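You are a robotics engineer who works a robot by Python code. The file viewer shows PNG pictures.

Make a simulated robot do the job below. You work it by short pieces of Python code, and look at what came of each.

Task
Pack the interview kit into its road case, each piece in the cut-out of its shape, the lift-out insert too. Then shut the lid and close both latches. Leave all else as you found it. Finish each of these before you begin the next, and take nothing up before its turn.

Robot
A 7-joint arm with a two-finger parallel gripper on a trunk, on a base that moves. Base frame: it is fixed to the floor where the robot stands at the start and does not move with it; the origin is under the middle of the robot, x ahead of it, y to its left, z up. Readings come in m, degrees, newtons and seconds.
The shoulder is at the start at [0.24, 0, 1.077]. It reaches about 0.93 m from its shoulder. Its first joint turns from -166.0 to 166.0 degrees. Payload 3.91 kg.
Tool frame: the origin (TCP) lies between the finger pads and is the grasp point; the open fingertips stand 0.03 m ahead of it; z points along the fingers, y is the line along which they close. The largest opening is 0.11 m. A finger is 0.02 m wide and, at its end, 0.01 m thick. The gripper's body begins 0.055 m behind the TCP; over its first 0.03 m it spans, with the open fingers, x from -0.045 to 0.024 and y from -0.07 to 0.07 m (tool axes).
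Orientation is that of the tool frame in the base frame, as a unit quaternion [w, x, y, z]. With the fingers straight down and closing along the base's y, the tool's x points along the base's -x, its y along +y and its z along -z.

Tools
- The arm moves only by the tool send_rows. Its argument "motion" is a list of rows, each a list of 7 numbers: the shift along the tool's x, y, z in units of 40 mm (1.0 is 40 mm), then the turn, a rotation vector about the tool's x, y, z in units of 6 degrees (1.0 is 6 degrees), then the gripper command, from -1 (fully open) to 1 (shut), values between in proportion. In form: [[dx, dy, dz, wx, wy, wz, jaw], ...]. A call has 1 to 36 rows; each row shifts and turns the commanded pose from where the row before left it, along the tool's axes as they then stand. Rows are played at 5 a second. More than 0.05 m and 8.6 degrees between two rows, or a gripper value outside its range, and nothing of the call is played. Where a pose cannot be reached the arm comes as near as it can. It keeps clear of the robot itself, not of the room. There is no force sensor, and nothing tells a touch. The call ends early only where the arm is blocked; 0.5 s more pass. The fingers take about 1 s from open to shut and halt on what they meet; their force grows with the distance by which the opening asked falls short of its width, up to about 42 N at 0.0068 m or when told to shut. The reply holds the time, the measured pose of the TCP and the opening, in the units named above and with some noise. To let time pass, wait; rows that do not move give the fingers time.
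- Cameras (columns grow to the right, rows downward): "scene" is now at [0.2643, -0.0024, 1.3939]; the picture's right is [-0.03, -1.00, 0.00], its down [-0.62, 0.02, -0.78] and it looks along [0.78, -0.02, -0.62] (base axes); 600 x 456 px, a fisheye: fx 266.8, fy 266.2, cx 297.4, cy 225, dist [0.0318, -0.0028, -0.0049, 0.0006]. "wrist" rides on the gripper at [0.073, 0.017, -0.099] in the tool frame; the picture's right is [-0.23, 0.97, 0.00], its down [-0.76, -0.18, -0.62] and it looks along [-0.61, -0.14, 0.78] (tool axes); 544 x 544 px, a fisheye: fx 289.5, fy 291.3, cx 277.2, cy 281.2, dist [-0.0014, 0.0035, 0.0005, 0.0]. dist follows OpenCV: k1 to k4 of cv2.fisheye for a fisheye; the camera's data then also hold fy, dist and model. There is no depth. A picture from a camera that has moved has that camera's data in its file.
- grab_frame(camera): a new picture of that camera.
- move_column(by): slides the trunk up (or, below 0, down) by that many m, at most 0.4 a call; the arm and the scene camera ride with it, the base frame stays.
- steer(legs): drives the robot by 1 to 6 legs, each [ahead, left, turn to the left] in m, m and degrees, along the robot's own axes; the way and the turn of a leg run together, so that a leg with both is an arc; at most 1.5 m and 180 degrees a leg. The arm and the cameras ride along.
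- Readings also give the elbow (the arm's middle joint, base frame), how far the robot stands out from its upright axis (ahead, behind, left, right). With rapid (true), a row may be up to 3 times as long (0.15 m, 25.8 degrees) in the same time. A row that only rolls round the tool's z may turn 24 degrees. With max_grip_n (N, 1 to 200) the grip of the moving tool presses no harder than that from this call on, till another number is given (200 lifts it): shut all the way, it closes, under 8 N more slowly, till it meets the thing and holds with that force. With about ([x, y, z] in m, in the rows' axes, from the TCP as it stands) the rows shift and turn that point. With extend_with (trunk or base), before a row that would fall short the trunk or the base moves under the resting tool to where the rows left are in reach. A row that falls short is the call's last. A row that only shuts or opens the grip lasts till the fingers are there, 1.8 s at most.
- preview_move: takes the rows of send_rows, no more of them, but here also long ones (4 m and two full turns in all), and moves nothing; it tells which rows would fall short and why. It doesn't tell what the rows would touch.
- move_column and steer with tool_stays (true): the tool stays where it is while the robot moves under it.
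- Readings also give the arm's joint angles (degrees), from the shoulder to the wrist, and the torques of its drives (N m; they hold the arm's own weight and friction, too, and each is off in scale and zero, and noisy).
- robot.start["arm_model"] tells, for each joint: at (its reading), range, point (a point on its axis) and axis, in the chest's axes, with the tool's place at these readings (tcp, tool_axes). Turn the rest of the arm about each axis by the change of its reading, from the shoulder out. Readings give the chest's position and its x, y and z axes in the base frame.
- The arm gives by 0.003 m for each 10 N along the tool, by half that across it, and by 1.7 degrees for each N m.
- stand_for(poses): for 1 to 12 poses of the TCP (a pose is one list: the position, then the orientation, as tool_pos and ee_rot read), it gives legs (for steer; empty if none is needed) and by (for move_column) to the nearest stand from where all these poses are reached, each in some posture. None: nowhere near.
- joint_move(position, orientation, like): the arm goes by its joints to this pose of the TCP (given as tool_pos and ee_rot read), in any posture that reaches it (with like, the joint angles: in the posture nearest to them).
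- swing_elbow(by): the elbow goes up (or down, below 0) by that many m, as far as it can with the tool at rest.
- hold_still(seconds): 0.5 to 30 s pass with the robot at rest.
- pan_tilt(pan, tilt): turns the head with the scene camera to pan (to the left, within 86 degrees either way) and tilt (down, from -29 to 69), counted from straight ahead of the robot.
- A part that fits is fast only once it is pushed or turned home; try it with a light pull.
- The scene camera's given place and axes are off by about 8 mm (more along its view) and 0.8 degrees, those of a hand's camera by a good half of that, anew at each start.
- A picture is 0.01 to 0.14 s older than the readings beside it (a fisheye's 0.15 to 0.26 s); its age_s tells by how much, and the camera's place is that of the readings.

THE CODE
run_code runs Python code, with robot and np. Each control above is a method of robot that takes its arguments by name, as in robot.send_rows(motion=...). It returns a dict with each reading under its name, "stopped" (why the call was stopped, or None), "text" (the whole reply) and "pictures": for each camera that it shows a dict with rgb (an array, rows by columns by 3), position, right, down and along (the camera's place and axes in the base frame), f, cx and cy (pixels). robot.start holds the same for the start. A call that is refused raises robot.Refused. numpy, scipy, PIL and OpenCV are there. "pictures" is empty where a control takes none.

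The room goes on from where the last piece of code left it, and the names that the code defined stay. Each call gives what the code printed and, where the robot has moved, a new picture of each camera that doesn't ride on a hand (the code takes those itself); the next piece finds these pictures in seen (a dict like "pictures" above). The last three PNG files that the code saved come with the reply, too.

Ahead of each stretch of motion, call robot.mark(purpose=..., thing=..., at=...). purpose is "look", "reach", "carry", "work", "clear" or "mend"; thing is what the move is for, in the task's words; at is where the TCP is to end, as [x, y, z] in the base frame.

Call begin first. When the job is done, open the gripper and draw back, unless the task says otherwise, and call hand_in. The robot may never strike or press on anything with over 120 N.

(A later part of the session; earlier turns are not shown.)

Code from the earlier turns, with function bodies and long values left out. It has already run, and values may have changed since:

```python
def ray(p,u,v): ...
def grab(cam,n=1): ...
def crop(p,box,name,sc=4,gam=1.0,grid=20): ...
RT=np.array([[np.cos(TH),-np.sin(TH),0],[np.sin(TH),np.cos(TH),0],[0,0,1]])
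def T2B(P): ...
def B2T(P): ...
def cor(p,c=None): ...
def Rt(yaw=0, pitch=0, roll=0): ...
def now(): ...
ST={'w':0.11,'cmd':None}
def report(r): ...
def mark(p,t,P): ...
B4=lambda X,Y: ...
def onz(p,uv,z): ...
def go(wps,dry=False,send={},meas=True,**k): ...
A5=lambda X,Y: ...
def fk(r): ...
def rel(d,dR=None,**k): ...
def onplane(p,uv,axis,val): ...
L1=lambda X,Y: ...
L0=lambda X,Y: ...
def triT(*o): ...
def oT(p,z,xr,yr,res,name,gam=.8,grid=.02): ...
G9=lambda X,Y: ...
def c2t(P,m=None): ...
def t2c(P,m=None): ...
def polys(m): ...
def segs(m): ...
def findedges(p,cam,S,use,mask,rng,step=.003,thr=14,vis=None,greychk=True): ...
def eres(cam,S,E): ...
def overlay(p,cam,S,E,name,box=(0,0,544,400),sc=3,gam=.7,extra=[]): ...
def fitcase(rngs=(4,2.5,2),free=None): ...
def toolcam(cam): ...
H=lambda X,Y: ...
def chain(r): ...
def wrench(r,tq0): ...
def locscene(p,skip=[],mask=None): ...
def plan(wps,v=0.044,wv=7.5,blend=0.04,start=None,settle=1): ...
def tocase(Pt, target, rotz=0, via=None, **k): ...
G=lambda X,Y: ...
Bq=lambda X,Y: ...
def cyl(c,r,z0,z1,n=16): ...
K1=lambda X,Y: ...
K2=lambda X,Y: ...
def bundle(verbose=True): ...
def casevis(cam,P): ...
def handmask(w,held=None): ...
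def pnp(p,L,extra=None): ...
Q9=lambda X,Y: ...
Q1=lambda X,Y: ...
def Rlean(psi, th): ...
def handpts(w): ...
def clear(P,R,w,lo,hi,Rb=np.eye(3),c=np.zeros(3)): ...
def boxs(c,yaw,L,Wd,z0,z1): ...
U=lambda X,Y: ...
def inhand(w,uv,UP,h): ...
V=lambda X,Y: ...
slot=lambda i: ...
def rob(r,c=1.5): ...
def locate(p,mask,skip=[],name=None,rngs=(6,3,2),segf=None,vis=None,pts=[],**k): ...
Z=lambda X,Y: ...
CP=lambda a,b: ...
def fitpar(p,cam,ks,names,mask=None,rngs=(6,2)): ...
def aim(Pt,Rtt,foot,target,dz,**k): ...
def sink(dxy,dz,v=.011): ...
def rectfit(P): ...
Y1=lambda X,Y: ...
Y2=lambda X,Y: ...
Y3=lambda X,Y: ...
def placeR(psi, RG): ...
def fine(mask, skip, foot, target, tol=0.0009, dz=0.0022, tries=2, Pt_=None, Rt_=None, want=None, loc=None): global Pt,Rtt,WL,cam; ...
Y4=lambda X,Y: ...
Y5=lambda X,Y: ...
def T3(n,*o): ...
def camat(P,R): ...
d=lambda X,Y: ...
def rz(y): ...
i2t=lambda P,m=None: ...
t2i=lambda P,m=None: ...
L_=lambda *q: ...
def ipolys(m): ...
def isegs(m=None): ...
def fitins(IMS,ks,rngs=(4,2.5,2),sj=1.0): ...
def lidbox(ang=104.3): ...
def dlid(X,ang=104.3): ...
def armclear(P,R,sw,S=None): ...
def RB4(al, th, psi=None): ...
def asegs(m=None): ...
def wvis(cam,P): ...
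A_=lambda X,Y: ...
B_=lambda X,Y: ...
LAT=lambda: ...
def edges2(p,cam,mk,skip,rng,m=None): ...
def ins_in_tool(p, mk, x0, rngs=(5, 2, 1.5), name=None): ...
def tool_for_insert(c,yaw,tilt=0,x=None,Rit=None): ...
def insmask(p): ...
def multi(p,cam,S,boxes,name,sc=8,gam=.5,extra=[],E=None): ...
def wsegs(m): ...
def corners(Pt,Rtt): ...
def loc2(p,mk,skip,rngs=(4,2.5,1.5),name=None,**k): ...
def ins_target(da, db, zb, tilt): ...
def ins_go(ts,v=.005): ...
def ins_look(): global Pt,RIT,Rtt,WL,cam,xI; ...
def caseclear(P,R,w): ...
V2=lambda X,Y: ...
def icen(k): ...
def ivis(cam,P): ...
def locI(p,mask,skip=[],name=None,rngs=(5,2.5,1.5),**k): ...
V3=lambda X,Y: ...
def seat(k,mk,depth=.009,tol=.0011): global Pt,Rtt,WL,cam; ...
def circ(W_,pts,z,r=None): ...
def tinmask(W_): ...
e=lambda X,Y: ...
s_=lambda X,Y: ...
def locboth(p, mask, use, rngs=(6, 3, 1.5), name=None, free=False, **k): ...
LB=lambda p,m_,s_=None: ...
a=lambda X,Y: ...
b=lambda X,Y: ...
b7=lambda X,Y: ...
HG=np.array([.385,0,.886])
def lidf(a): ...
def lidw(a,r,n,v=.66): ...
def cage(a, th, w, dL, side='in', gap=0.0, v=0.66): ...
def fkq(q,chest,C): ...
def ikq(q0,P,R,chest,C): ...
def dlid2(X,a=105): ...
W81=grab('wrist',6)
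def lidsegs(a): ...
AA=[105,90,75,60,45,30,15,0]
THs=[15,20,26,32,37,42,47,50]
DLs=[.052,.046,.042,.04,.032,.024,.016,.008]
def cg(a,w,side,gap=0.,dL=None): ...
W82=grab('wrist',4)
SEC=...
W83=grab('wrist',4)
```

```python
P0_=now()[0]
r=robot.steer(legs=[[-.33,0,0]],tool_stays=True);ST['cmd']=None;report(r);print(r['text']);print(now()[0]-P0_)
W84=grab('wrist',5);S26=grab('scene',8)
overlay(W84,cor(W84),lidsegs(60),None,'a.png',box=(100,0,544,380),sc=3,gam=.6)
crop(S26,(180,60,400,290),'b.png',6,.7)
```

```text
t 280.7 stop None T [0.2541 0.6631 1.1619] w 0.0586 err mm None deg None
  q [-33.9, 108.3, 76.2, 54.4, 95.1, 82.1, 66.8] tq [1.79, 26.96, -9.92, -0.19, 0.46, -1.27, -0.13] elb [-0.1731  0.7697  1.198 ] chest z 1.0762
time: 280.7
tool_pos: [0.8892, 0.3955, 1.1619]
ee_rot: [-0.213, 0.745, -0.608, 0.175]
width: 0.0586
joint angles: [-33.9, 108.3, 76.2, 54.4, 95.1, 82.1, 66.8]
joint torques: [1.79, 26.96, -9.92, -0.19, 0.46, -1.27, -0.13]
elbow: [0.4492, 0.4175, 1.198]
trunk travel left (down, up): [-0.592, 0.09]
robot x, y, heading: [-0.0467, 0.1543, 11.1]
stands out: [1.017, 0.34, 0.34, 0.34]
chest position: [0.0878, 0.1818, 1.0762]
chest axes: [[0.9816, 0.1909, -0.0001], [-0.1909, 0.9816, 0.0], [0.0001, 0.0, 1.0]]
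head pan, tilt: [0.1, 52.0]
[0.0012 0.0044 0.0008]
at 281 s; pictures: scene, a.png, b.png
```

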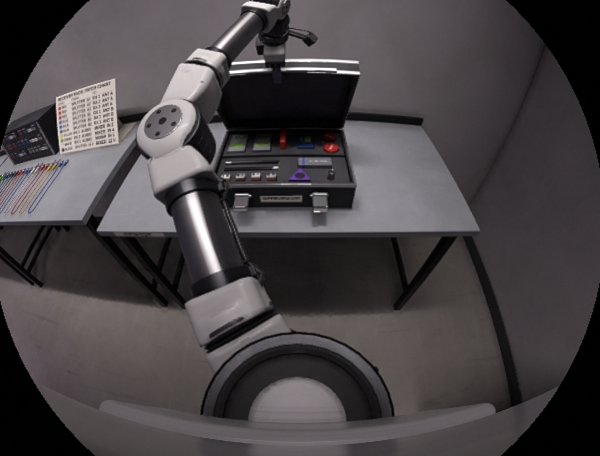

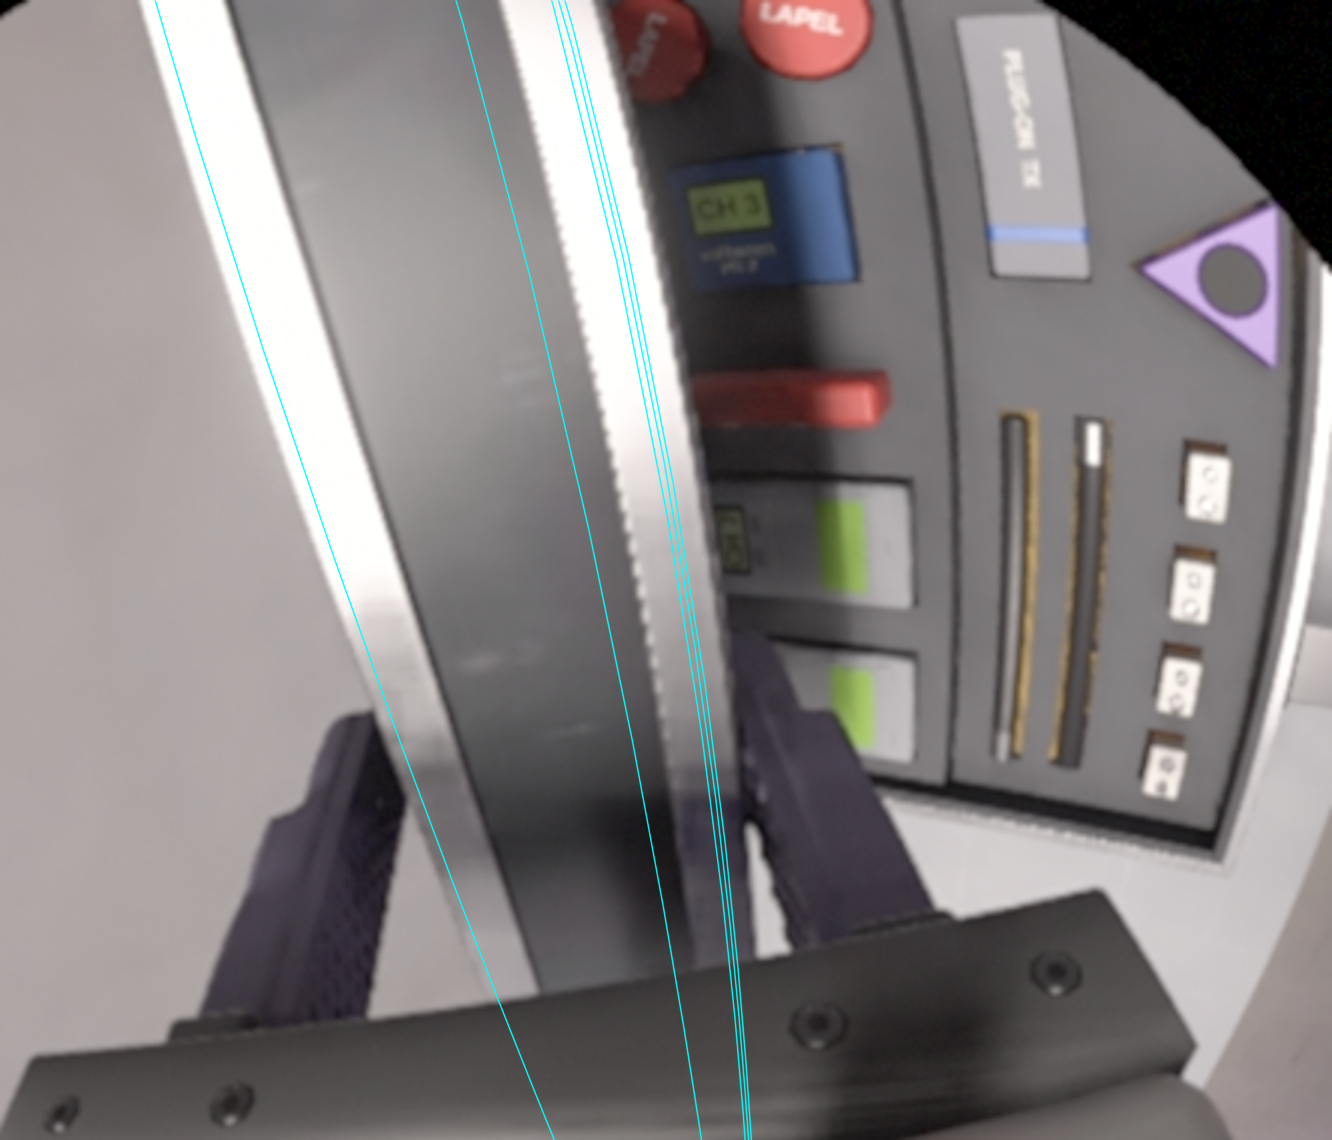

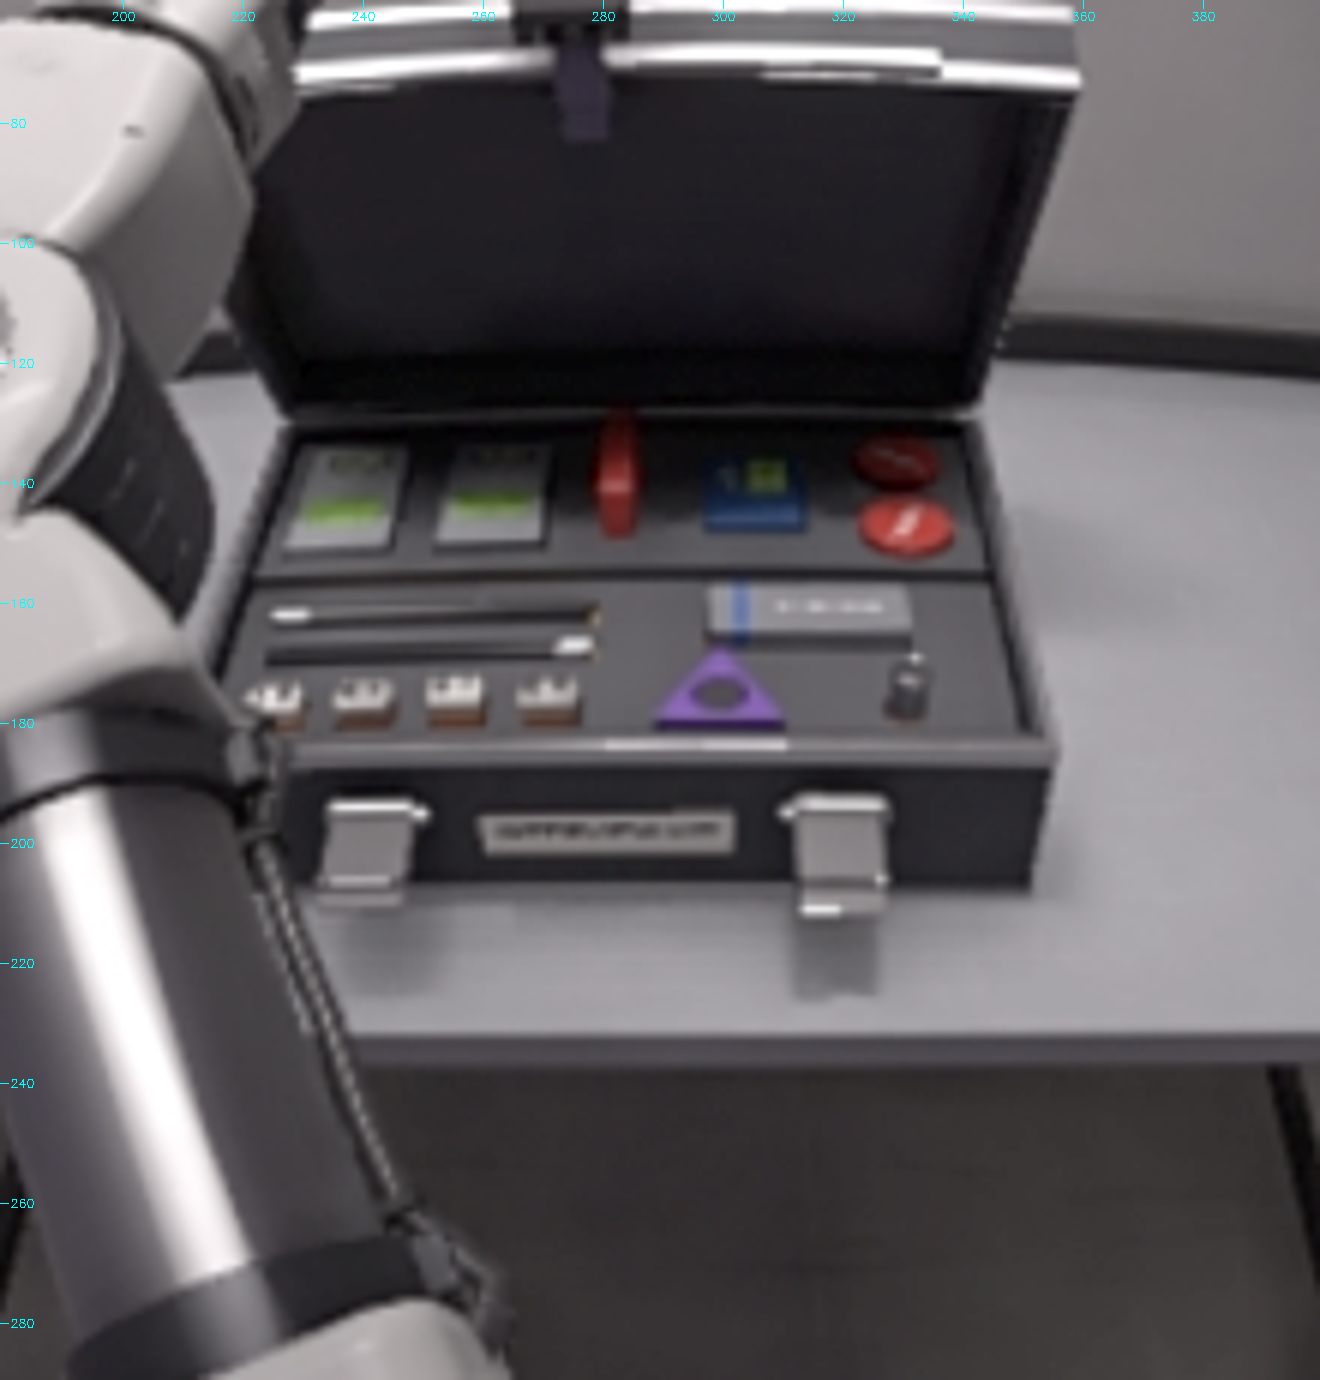

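```python
print(SEC, ST.keys())
print(now())
S27=grab('scene',3); W85=grab('wrist',3)
from PIL import Image
Image.fromarray(S27['rgb']).resize((1200,912),Image.LANCZOS).save('s27.png')
Image.fromarray(W85['rgb']).resize((1088,1088),Image.LANCZOS).save('w85.png')
for a in (60,52,45,37,30,22,15,10,8,5,0):
    print(a, [np.round(x,4) if not (hasattr(x,'shape') and x.shape==(3,3)) else '' for x in cg(a,0.07,'in')])
```

```text
[[ 0.314  -0.002 ]
 [ 0.314   0.007 ]
 [ 0.304   0.007 ]
 [ 0.304   0.049 ]
 [ 0.304   0.    ]
 [ 0.292   0.    ]
 [ 0.22    0.049 ]
 [ 0.2229  0.049 ]
 [ 0.2258  0.049 ]
 [ 0.2287  0.049 ]
 [ 0.2316  0.049 ]
 [ 0.2345  0.049 ]
 [ 0.2374  0.049 ]
 [ 0.2403  0.049 ]
 [ 0.2432  0.049 ]
 [ 0.2461  0.049 ]
 [ 0.249   0.049 ]
 [ 0.2519  0.049 ]
 [ 0.2548  0.049 ]
 [ 0.2577  0.049 ]
 [ 0.2606  0.049 ]
 [ 0.2634  0.049 ]
 [ 0.2663  0.049 ]
 [ 0.2692  0.049 ]
 [ 0.2721  0.049 ]
 [ 0.275   0.049 ]
 [ 0.2779  0.049 ]
 [ 0.2808  0.049 ]
 [ 0.2837  0.049 ]
 [ 0.2866  0.049 ]
 [ 0.2895  0.049 ]
 [ 0.2924  0.049 ]
 [ 0.2953  0.049 ]
 [ 0.2982  0.049 ]
 [ 0.3011  0.049 ]
 [ 0.304   0.049 ]] dict_keys(['w', 'cmd', 'r', 'poses', 'jit'])
(array([0.2541, 0.6631, 1.1619]), array([[ 0.0083, -0.8486,  0.5289],
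       [-1.    , -0.0094,  0.0006],
       [ 0.0044, -0.5289, -0.8487]]))
60 [array([0.2612, 0.6602, 1.167 ]), '', np.float64(0.07)]
52 [array([0.2222, 0.6602, 1.1474]), '', np.float64(0.07)]
45 [array([0.1907, 0.6602, 1.1261]), '', np.float64(0.07)]
37 [array([0.1585, 0.6602, 1.0975]), '', np.float64(0.07)]
30 [array([0.1341, 0.6602, 1.0691]), '', np.float64(0.07)]
22 [array([0.1108, 0.6602, 1.0337]), '', np.float64(0.07)]
15 [array([0.0948, 0.6602, 1.0005]), '', np.float64(0.07)]
10 [array([0.0865, 0.6602, 0.9757]), '', np.float64(0.07)]
8 [array([0.0838, 0.6602, 0.9657]), '', np.float64(0.07)]
5 [array([0.0804, 0.6602, 0.9505]), '', np.float64(0.07)]
0 [array([0.0766, 0.6602, 0.925 ]), '', np.float64(0.07)]
at 281 s; pictures: s27.png, w85.png
```

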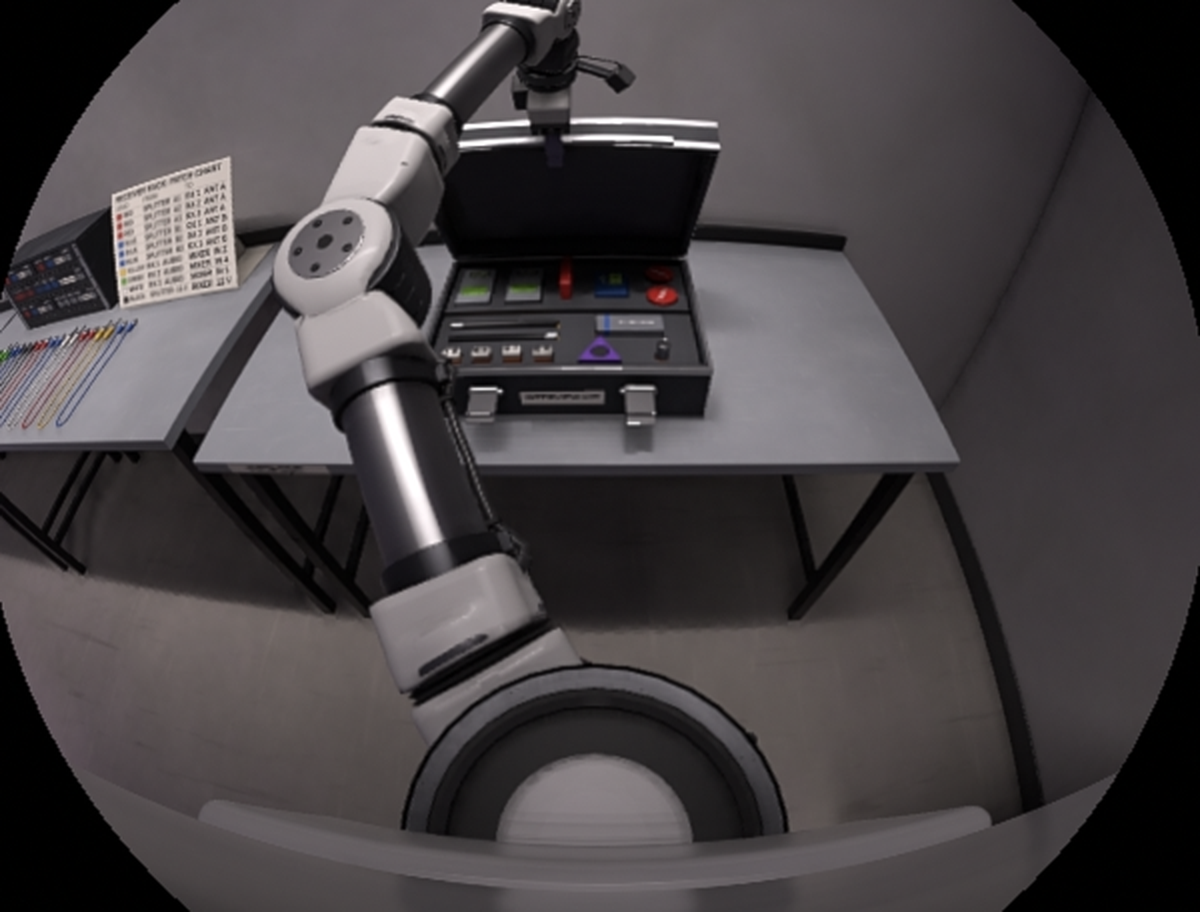

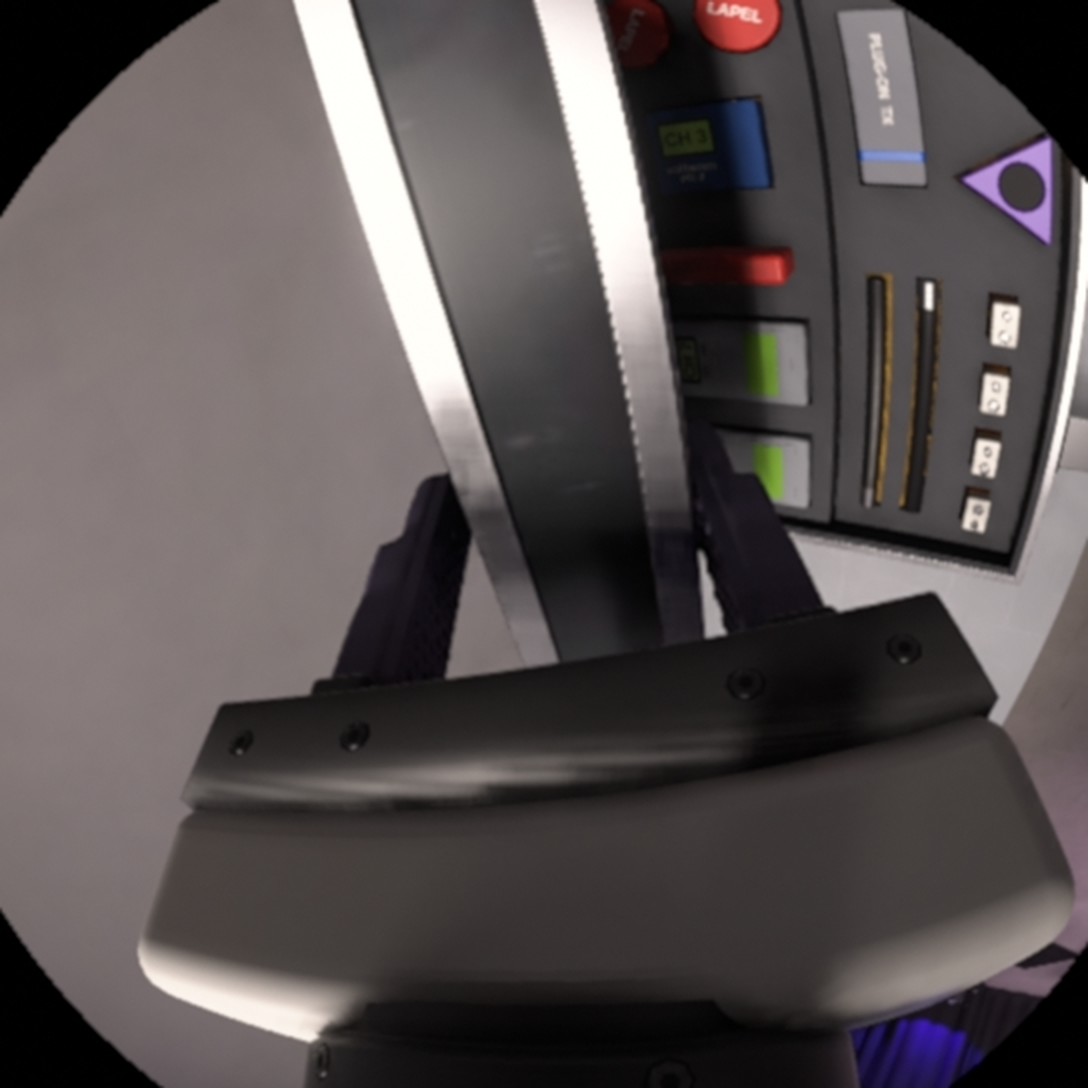

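```python
import cv2
def section(poses,name,ext=(-0.08,0.42,0.8,1.3),sc=2400):
    W=int((ext[1]-ext[0])*sc);Hh=int((ext[3]-ext[2])*sc);im=np.full((Hh,W,3),255,np.uint8)
    def q(u,z):return (int((u-ext[0])*sc),int((ext[3]-z)*sc))
    cv2.rectangle(im,q(.08,.78),q(.385,.885),(0,0,0),1)
    cols=[(200,0,0),(0,140,0),(0,0,220),(180,120,0),(150,0,150),(0,150,150)]
    for i,(a,P,R,w) in enumerate(poses):
        c=cols[i%6]
        L=[lidw(a,r,n) for r,n in [(0,0),(.304,0),(.304,-.002),(.314,-.002),(.314,.007),(.304,.007),(.304,.049),(0,.049)]]
        cv2.polylines(im,[np.array([q(p[0],p[2]) for p in L])],True,c,1)
        for s in (1,-1):
            F=[(w/2,.03),(w/2+.009,.03),(w/2+.009,.003),(w/2+.014,.003),(w/2+.014,-.055),(w/2,-.055)]
            F=[P+R[:,1]*s*y+R[:,2]*z for y,z in F]
            cv2.polylines(im,[np.array([q(p[0],p[2]) for p in F])],True,c,2)
        F=[P+R[:,1]*y+R[:,2]*z for y,z in [(.06,-.055),(-.06,-.055),(-.06,-.1),(.06,-.1)]]
        cv2.polylines(im,[np.array([q(p[0],p[2]) for p in F])],True,c,2)
    Image.fromarray(im).save(name)
P,R=now()
section([(60,P,R,.058)]+[(a,)+cg(a,w,'in') for a,w in [(45,.066),(30,.072),(15,.075),(0,.075)]],'sec.png')
for a in (60,45,30,15,8,0): print(a,cage(a,np.interp(-a,-np.array(AA),THs),.07,np.interp(-a,-np.array(AA),DLs))[2:])
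```

```text
60 (np.float64(0.05061945534563006), np.float64(0.028226217397981368))
45 (np.float64(0.055926090989669275), np.float64(0.02919514746154761))
30 (np.float64(0.06054431300953922), np.float64(0.030249301550170804))
15 (np.float64(0.06604259815519875), np.float64(0.03111357377349111))
8 (np.float64(0.0688502975562938), np.float64(0.032160423270976235))
0 (np.float64(0.0715616073018126), np.float64(0.03312172366282373))
at 281 s; pictures: sec.png
```

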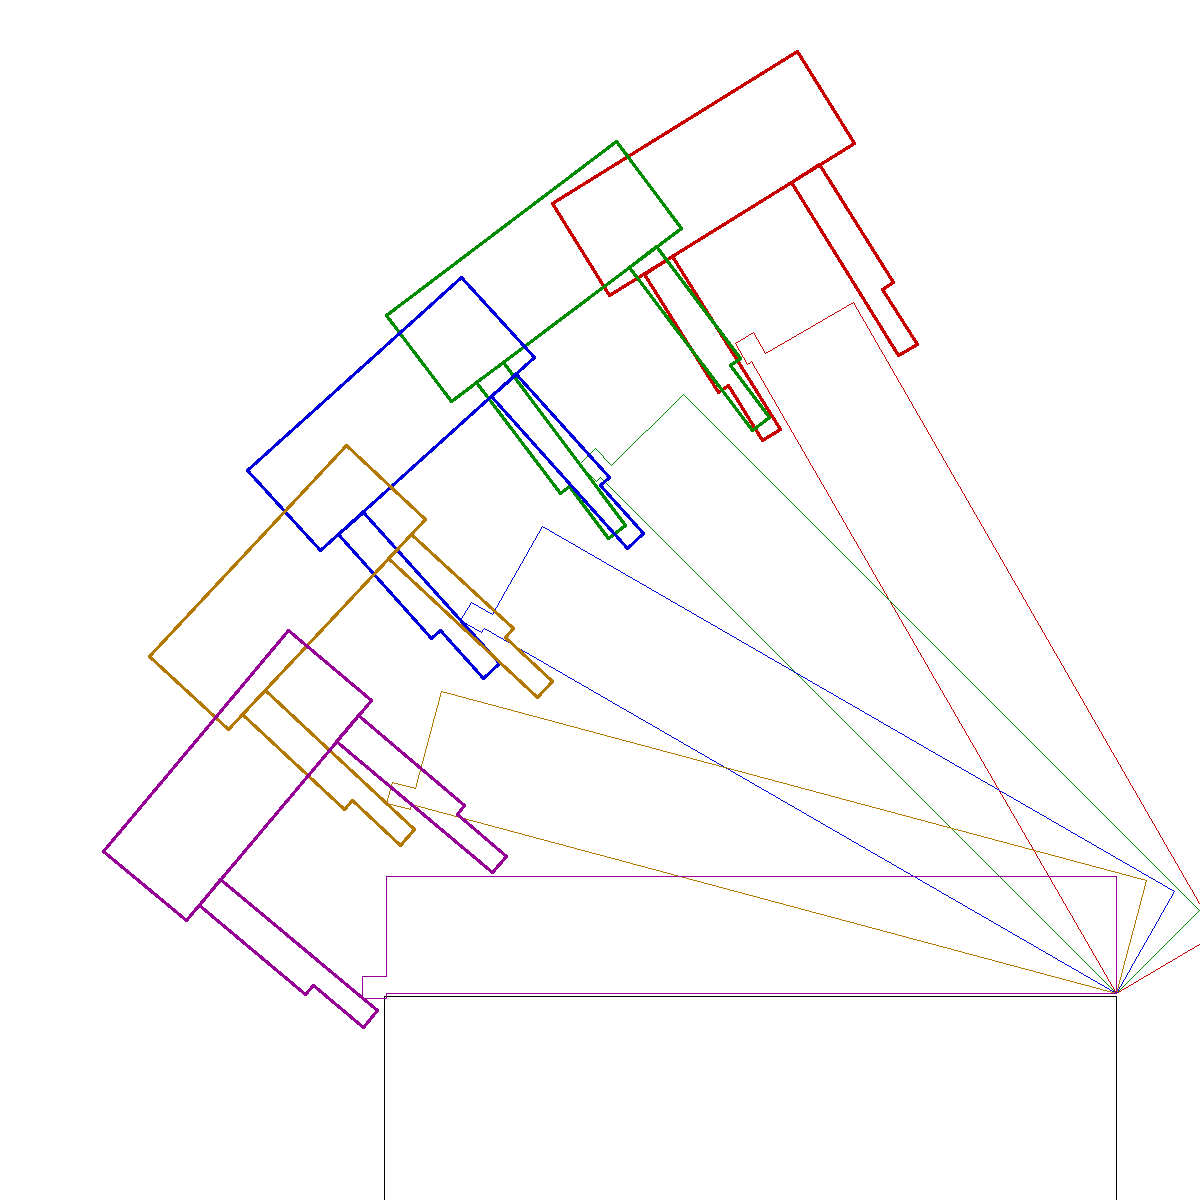

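```python
WP=[cg(55,.066,'in',dL=.038),cg(47,.074,'in',dL=.035),cg(39,.08,'in',dL=.032),cg(31,.08,'in',dL=.029),cg(23,.08,'in',dL=.026),cg(16,.08,'in',dL=.023),cg(10,.08,'in',dL=.02)]
go(WP,v=.018,blend=.012,dry=True)
for p,R in ST['poses']:print(np.round(p,4))
print(cage(10,48,.08,.02)[2:])
```

```text
18 every row is in reach
[0.2448 0.6616 1.1579]
[0.2299 0.6602 1.1502]
[0.2157 0.6602 1.141 ]
[0.2018 0.6602 1.1314]
[0.1889 0.6602 1.1205]
[0.1762 0.6602 1.1092]
[0.1645 0.6602 1.097 ]
[0.1534 0.6602 1.0842]
[0.1428 0.6602 1.071 ]
[0.1334 0.6602 1.0569]
[0.1243 0.6602 1.0426]
[0.1162 0.6602 1.0278]
[0.1089 0.6602 1.0125]
[0.1024 0.6602 0.9969]
[0.0979 0.6602 0.9841]
[0.0954 0.6602 0.9769]
[0.0948 0.6602 0.975 ]
(np.float64(0.07157304259307262), np.float64(0.03854540151432917))
at 281 s; pictures: scene
```

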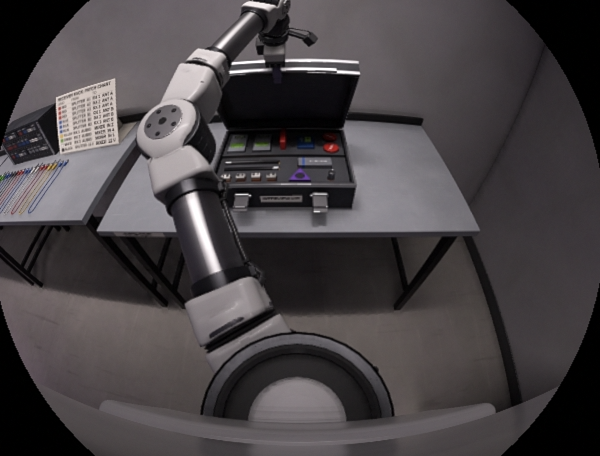

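```python
mark('work','lid',WP[-1][0])
r=go(WP,v=.018,blend=.012)
W86=grab('wrist',3);S28=grab('scene',3)
Image.fromarray(W86['rgb']).resize((1088,1088),Image.LANCZOS).save('w86.png')
crop(S28,(180,70,400,250),'s28.png',5,.7,0);
```

```text
t 284.5 stop None T [0.0948 0.6603 0.9732] w 0.0804 err mm [ 0.   0.2 -1.8] deg [ 0.17 -0.23  0.05]
  q [-67.4, 92.3, 86.2, 120.3, 127.3, 65.1, 28.0] tq [1.22, 18.84, -14.75, -0.27, 1.63, -1.27, -0.25] elb [-0.304   0.9269  1.0929] chest z 1.0761
at 285 s; pictures: scene, w86.png, s28.png
```

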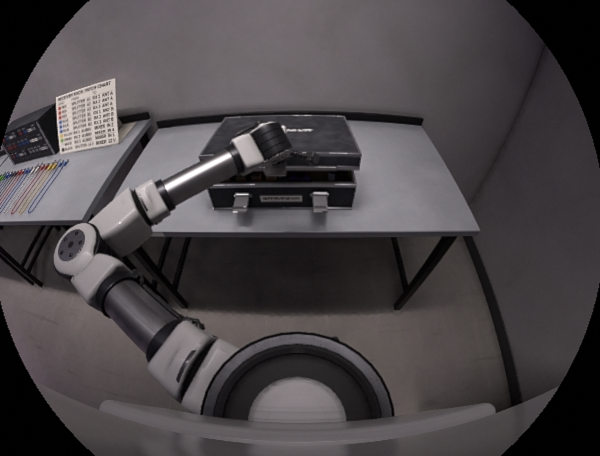

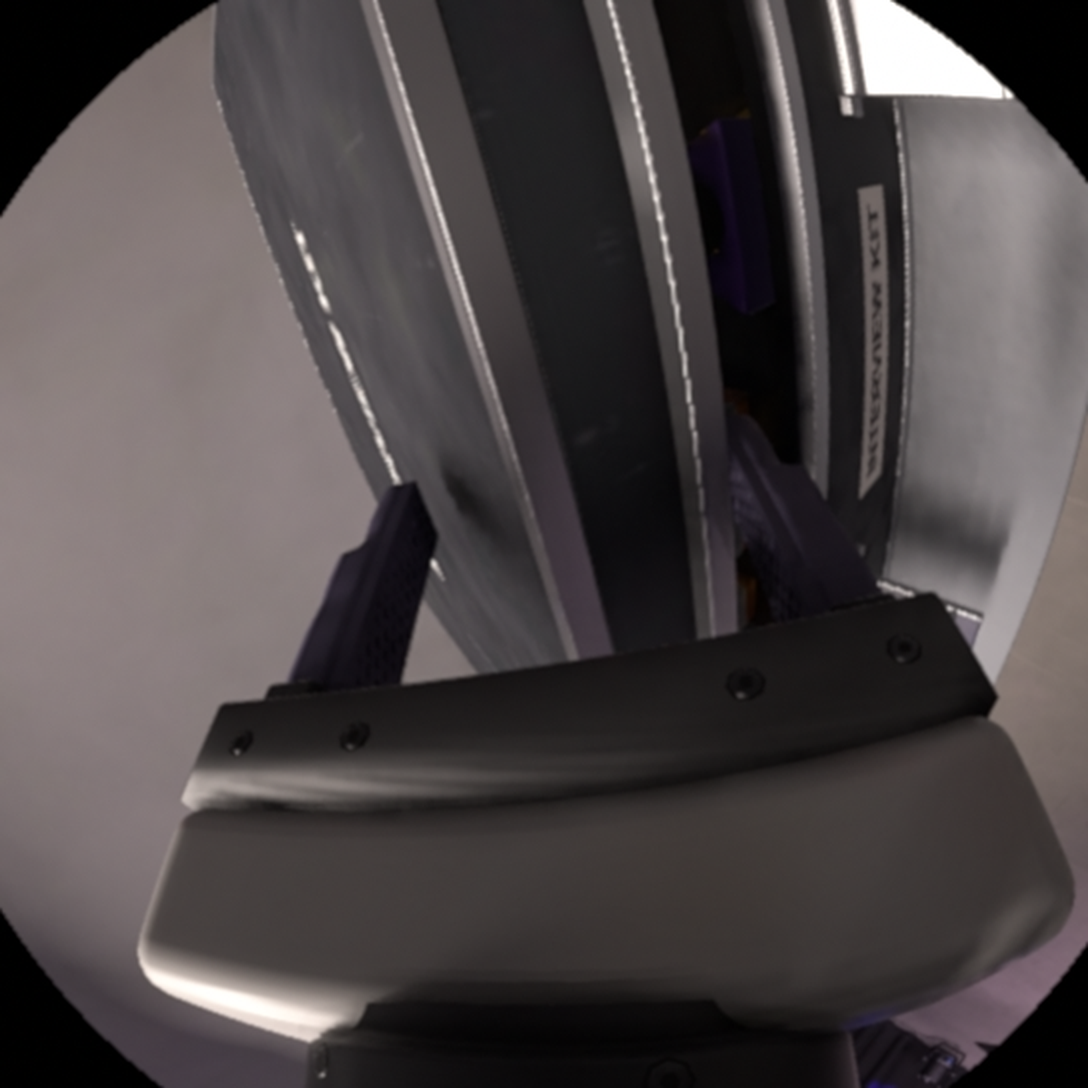

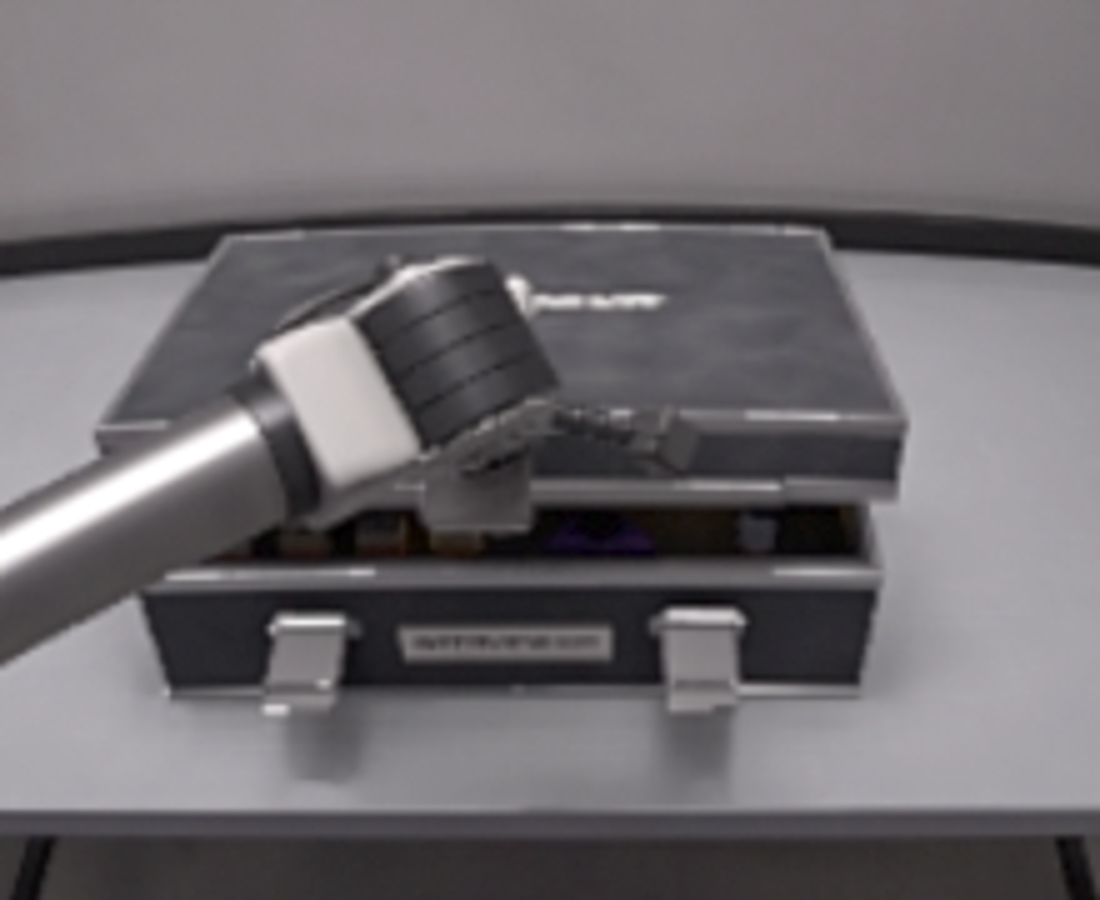

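```python
cam=cor(W86)
def vline(u,z,v0=.5,v1=.82): return T2B(c2t(np.array([[u,v0,z],[u,v1,z]])))
segs=T2B(c2t(np.array([[lidw(10,r,n,.50),lidw(10,r,n,.82)] for r,n in [(.314,-.002),(.314,.007),(.304,.007),(.304,.049)]])))
base=[vline(.08,.885),vline(.08,.78),vline(.08,.873)]
P,R=now();w=.0804
fs=[]
for s in (1,-1):
    c=lambda x,y,z:T2B(P+R@np.array([x,s*y,z]))
    fs+=[(c(.01,w/2,.03),c(.01,w/2,-.05)),(c(-.01,w/2,.03),c(-.01,w/2,-.05)),(c(.01,w/2,.03),c(-.01,w/2,.03)),(c(.01,w/2,.03),c(.01,w/2+.009,.03)),(c(.01,w/2+.009,.03),c(.01,w/2+.009,.0))]
overlay(W86,cam,segs,None,'ov.png',box=(170,0,500,340),sc=4,gam=.6,extra=[base,fs])
crop(W86,(320,150,450,320),'c.png',8,.5,0);
```

```text
at 285 s; pictures: ov.png, c.png
```

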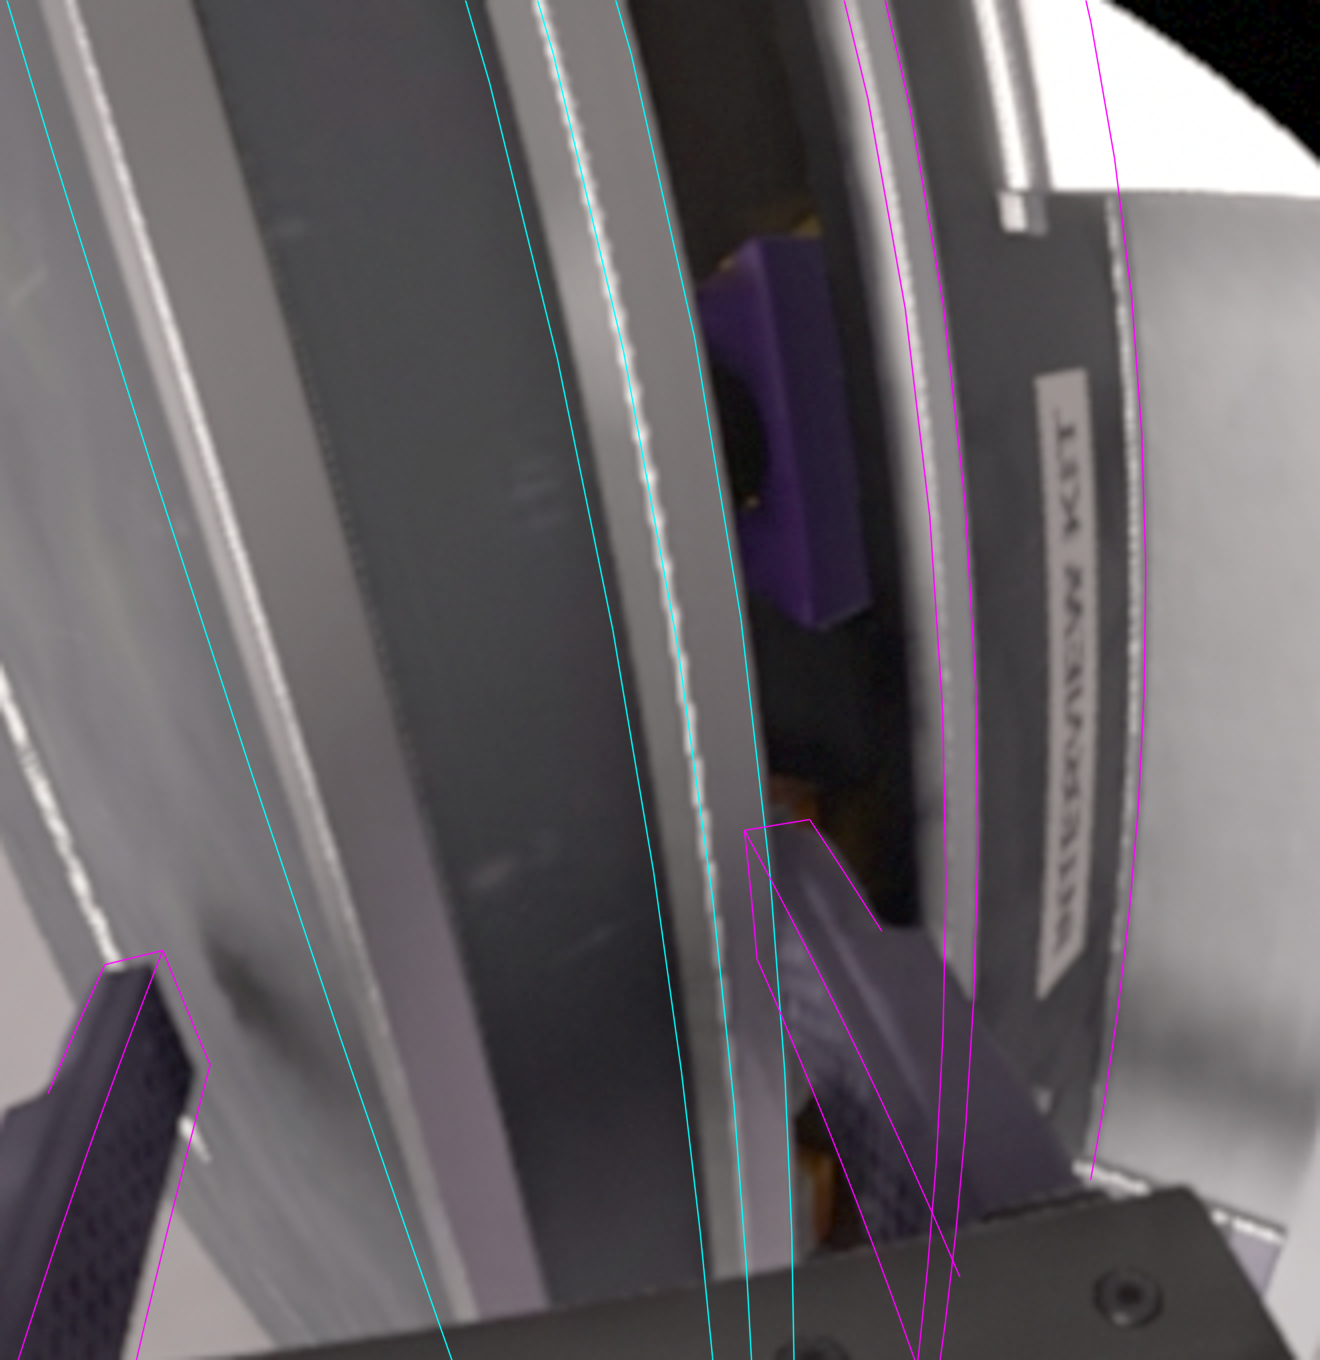

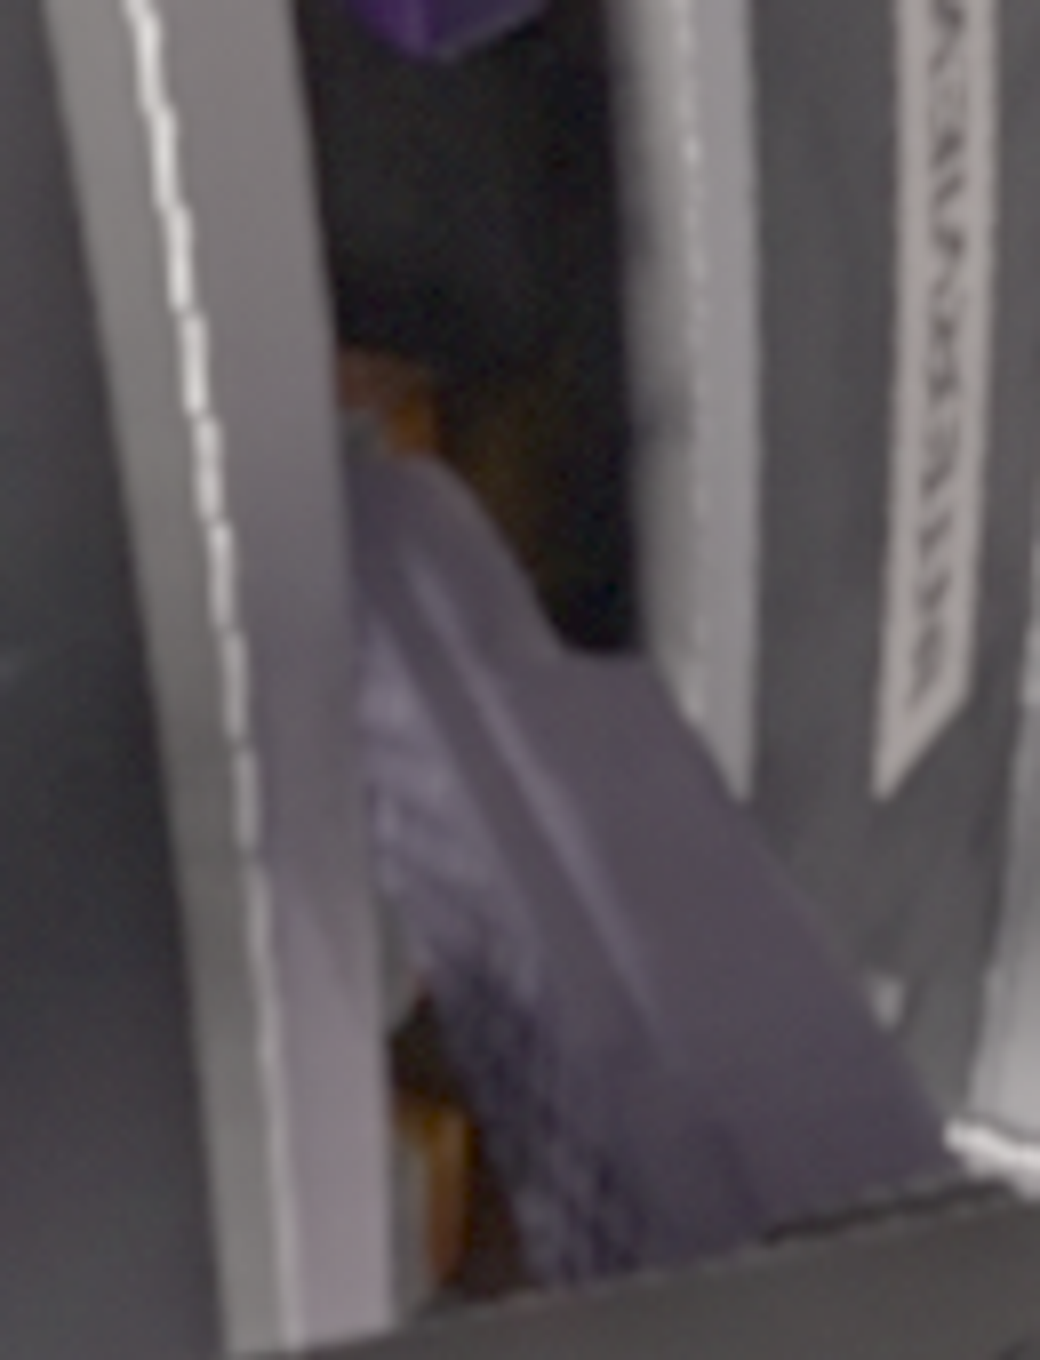

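```python
P,R=now()
o=B2T(cam['position'])
def hit(uv,P0,n):
    d=RT.T@ray(cam,*uv);t=(P0-o)@n/(d@n);return o+d*t
for X,Y in [(352,520),(362,700),(378,900)]:
    uv=(320+X/8-.5,150+Y/8-.5)
    for ww in (.0804,.083):
        h=hit(uv,P+R[:,1]*ww/2,R[:,1]);print(np.round(h,4),np.round(R.T@(h-P),4),'r',np.round(np.hypot(h[0]-HG[0],h[2]-HG[2]),4))
print(R[:,1])
# rim front top edge, bottom edge on table
for X,Y in [(912,320),(937,560),(948,800)]:
    uv=(170+X/4-.5,Y/4-.5);print('rim',np.round(onplane(W86,uv,2,.885),4))
for X,Y in [(1118,250),(1138,560),(1128,860)]:
    uv=(170+X/4-.5,Y/4-.5);print('bottom',np.round(onplane(W86,uv,2,.78),4))
for a,dL in [(6,.014),(3,.010),(1.5,.008),(0,.008)]:
    Pp,Rp,w=cg(a,.08,'in',dL=dL);print(a,np.round(Pp,4),np.round(Pp+Rp@np.array([0,.04,.03]),4))
```

```text
[0.0765 0.6456 0.9356] [0.0147 0.0402 0.0114] r 0.3124
[0.0802 0.6488 0.9306] [0.0115 0.0415 0.0175] r 0.308
[0.0775 0.6586 0.9347] [0.0016 0.0402 0.0128] r 0.3113
[0.0813 0.6626 0.9296] [-0.0023  0.0415  0.019 ] r 0.3068
[0.0768 0.6732 0.9353] [-0.0129  0.0402  0.0119] r 0.3121
[0.0805 0.6779 0.9302] [-0.0176  0.0415  0.018 ] r 0.3077
[-0.6661 -0.0027 -0.7458]
rim [0.0795 0.5883 0.885 ]
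rim [0.0795 0.622  0.885 ]
rim [0.0794 0.6592 0.885 ]
bottom [0.0821 0.5769 0.78  ]
bottom [0.0817 0.6437 0.78  ]
bottom [0.0812 0.7169 0.78  ]
6 [0.0868 0.6602 0.9575] [0.083  0.66   0.9076]
3 [0.0822 0.6602 0.9438] [0.0789 0.66   0.8939]
1.5 [0.0801 0.6602 0.937 ] [0.0772 0.66   0.887 ]
0 [0.0799 0.6602 0.9288] [0.0771 0.66   0.8789]
at 285 s; pictures: none, as the robot has not moved
```

```python
def tipP(u,z,R,w=.08,v=.6602): return np.array([u,v,z])-R@np.array([0,w/2,.03])
R49=Rt(90.25,49);R50=Rt(90.25,50)
print(P+R@np.array([0,.04,.03]))
WP=[(tipP(.0850,.905,R49),R49,.08),(tipP(.0825,.896,R50),R50,.08),(tipP(.0778,.888,R50),R50,.08),(tipP(.0775,.877,R50),R50,.08)]
mark('work','lid',WP[-1][0])
r=go(WP,v=.0065,blend=.003)
P,R=now();print('tip',P+R@np.array([0,.04,.03]))
W87=grab('wrist',3);S29=grab('scene',3)
Image.fromarray(W87['rgb']).resize((1088,1088),Image.LANCZOS).save('w87.png')
crop(S29,(180,70,400,250),'s29.png',5,.7,0);
```

```text
[0.0905 0.6603 0.9234]
t 286.9 stop None T [0.0805 0.6609 0.9263] w 0.0797 err mm [ 0.3  0.5 -0.6] deg [0.03 0.14 0.11]
  q [-69.7, 87.6, 91.6, 123.8, 136.8, 63.4, 24.7] tq [1.61, 16.92, -12.03, 0.91, 0.88, -0.66, -0.2] elb [-0.3149  0.9321  1.0609] chest z 1.0762
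tip [0.0777 0.6608 0.8764]
at 287 s; pictures: scene, w87.png, s29.png
```

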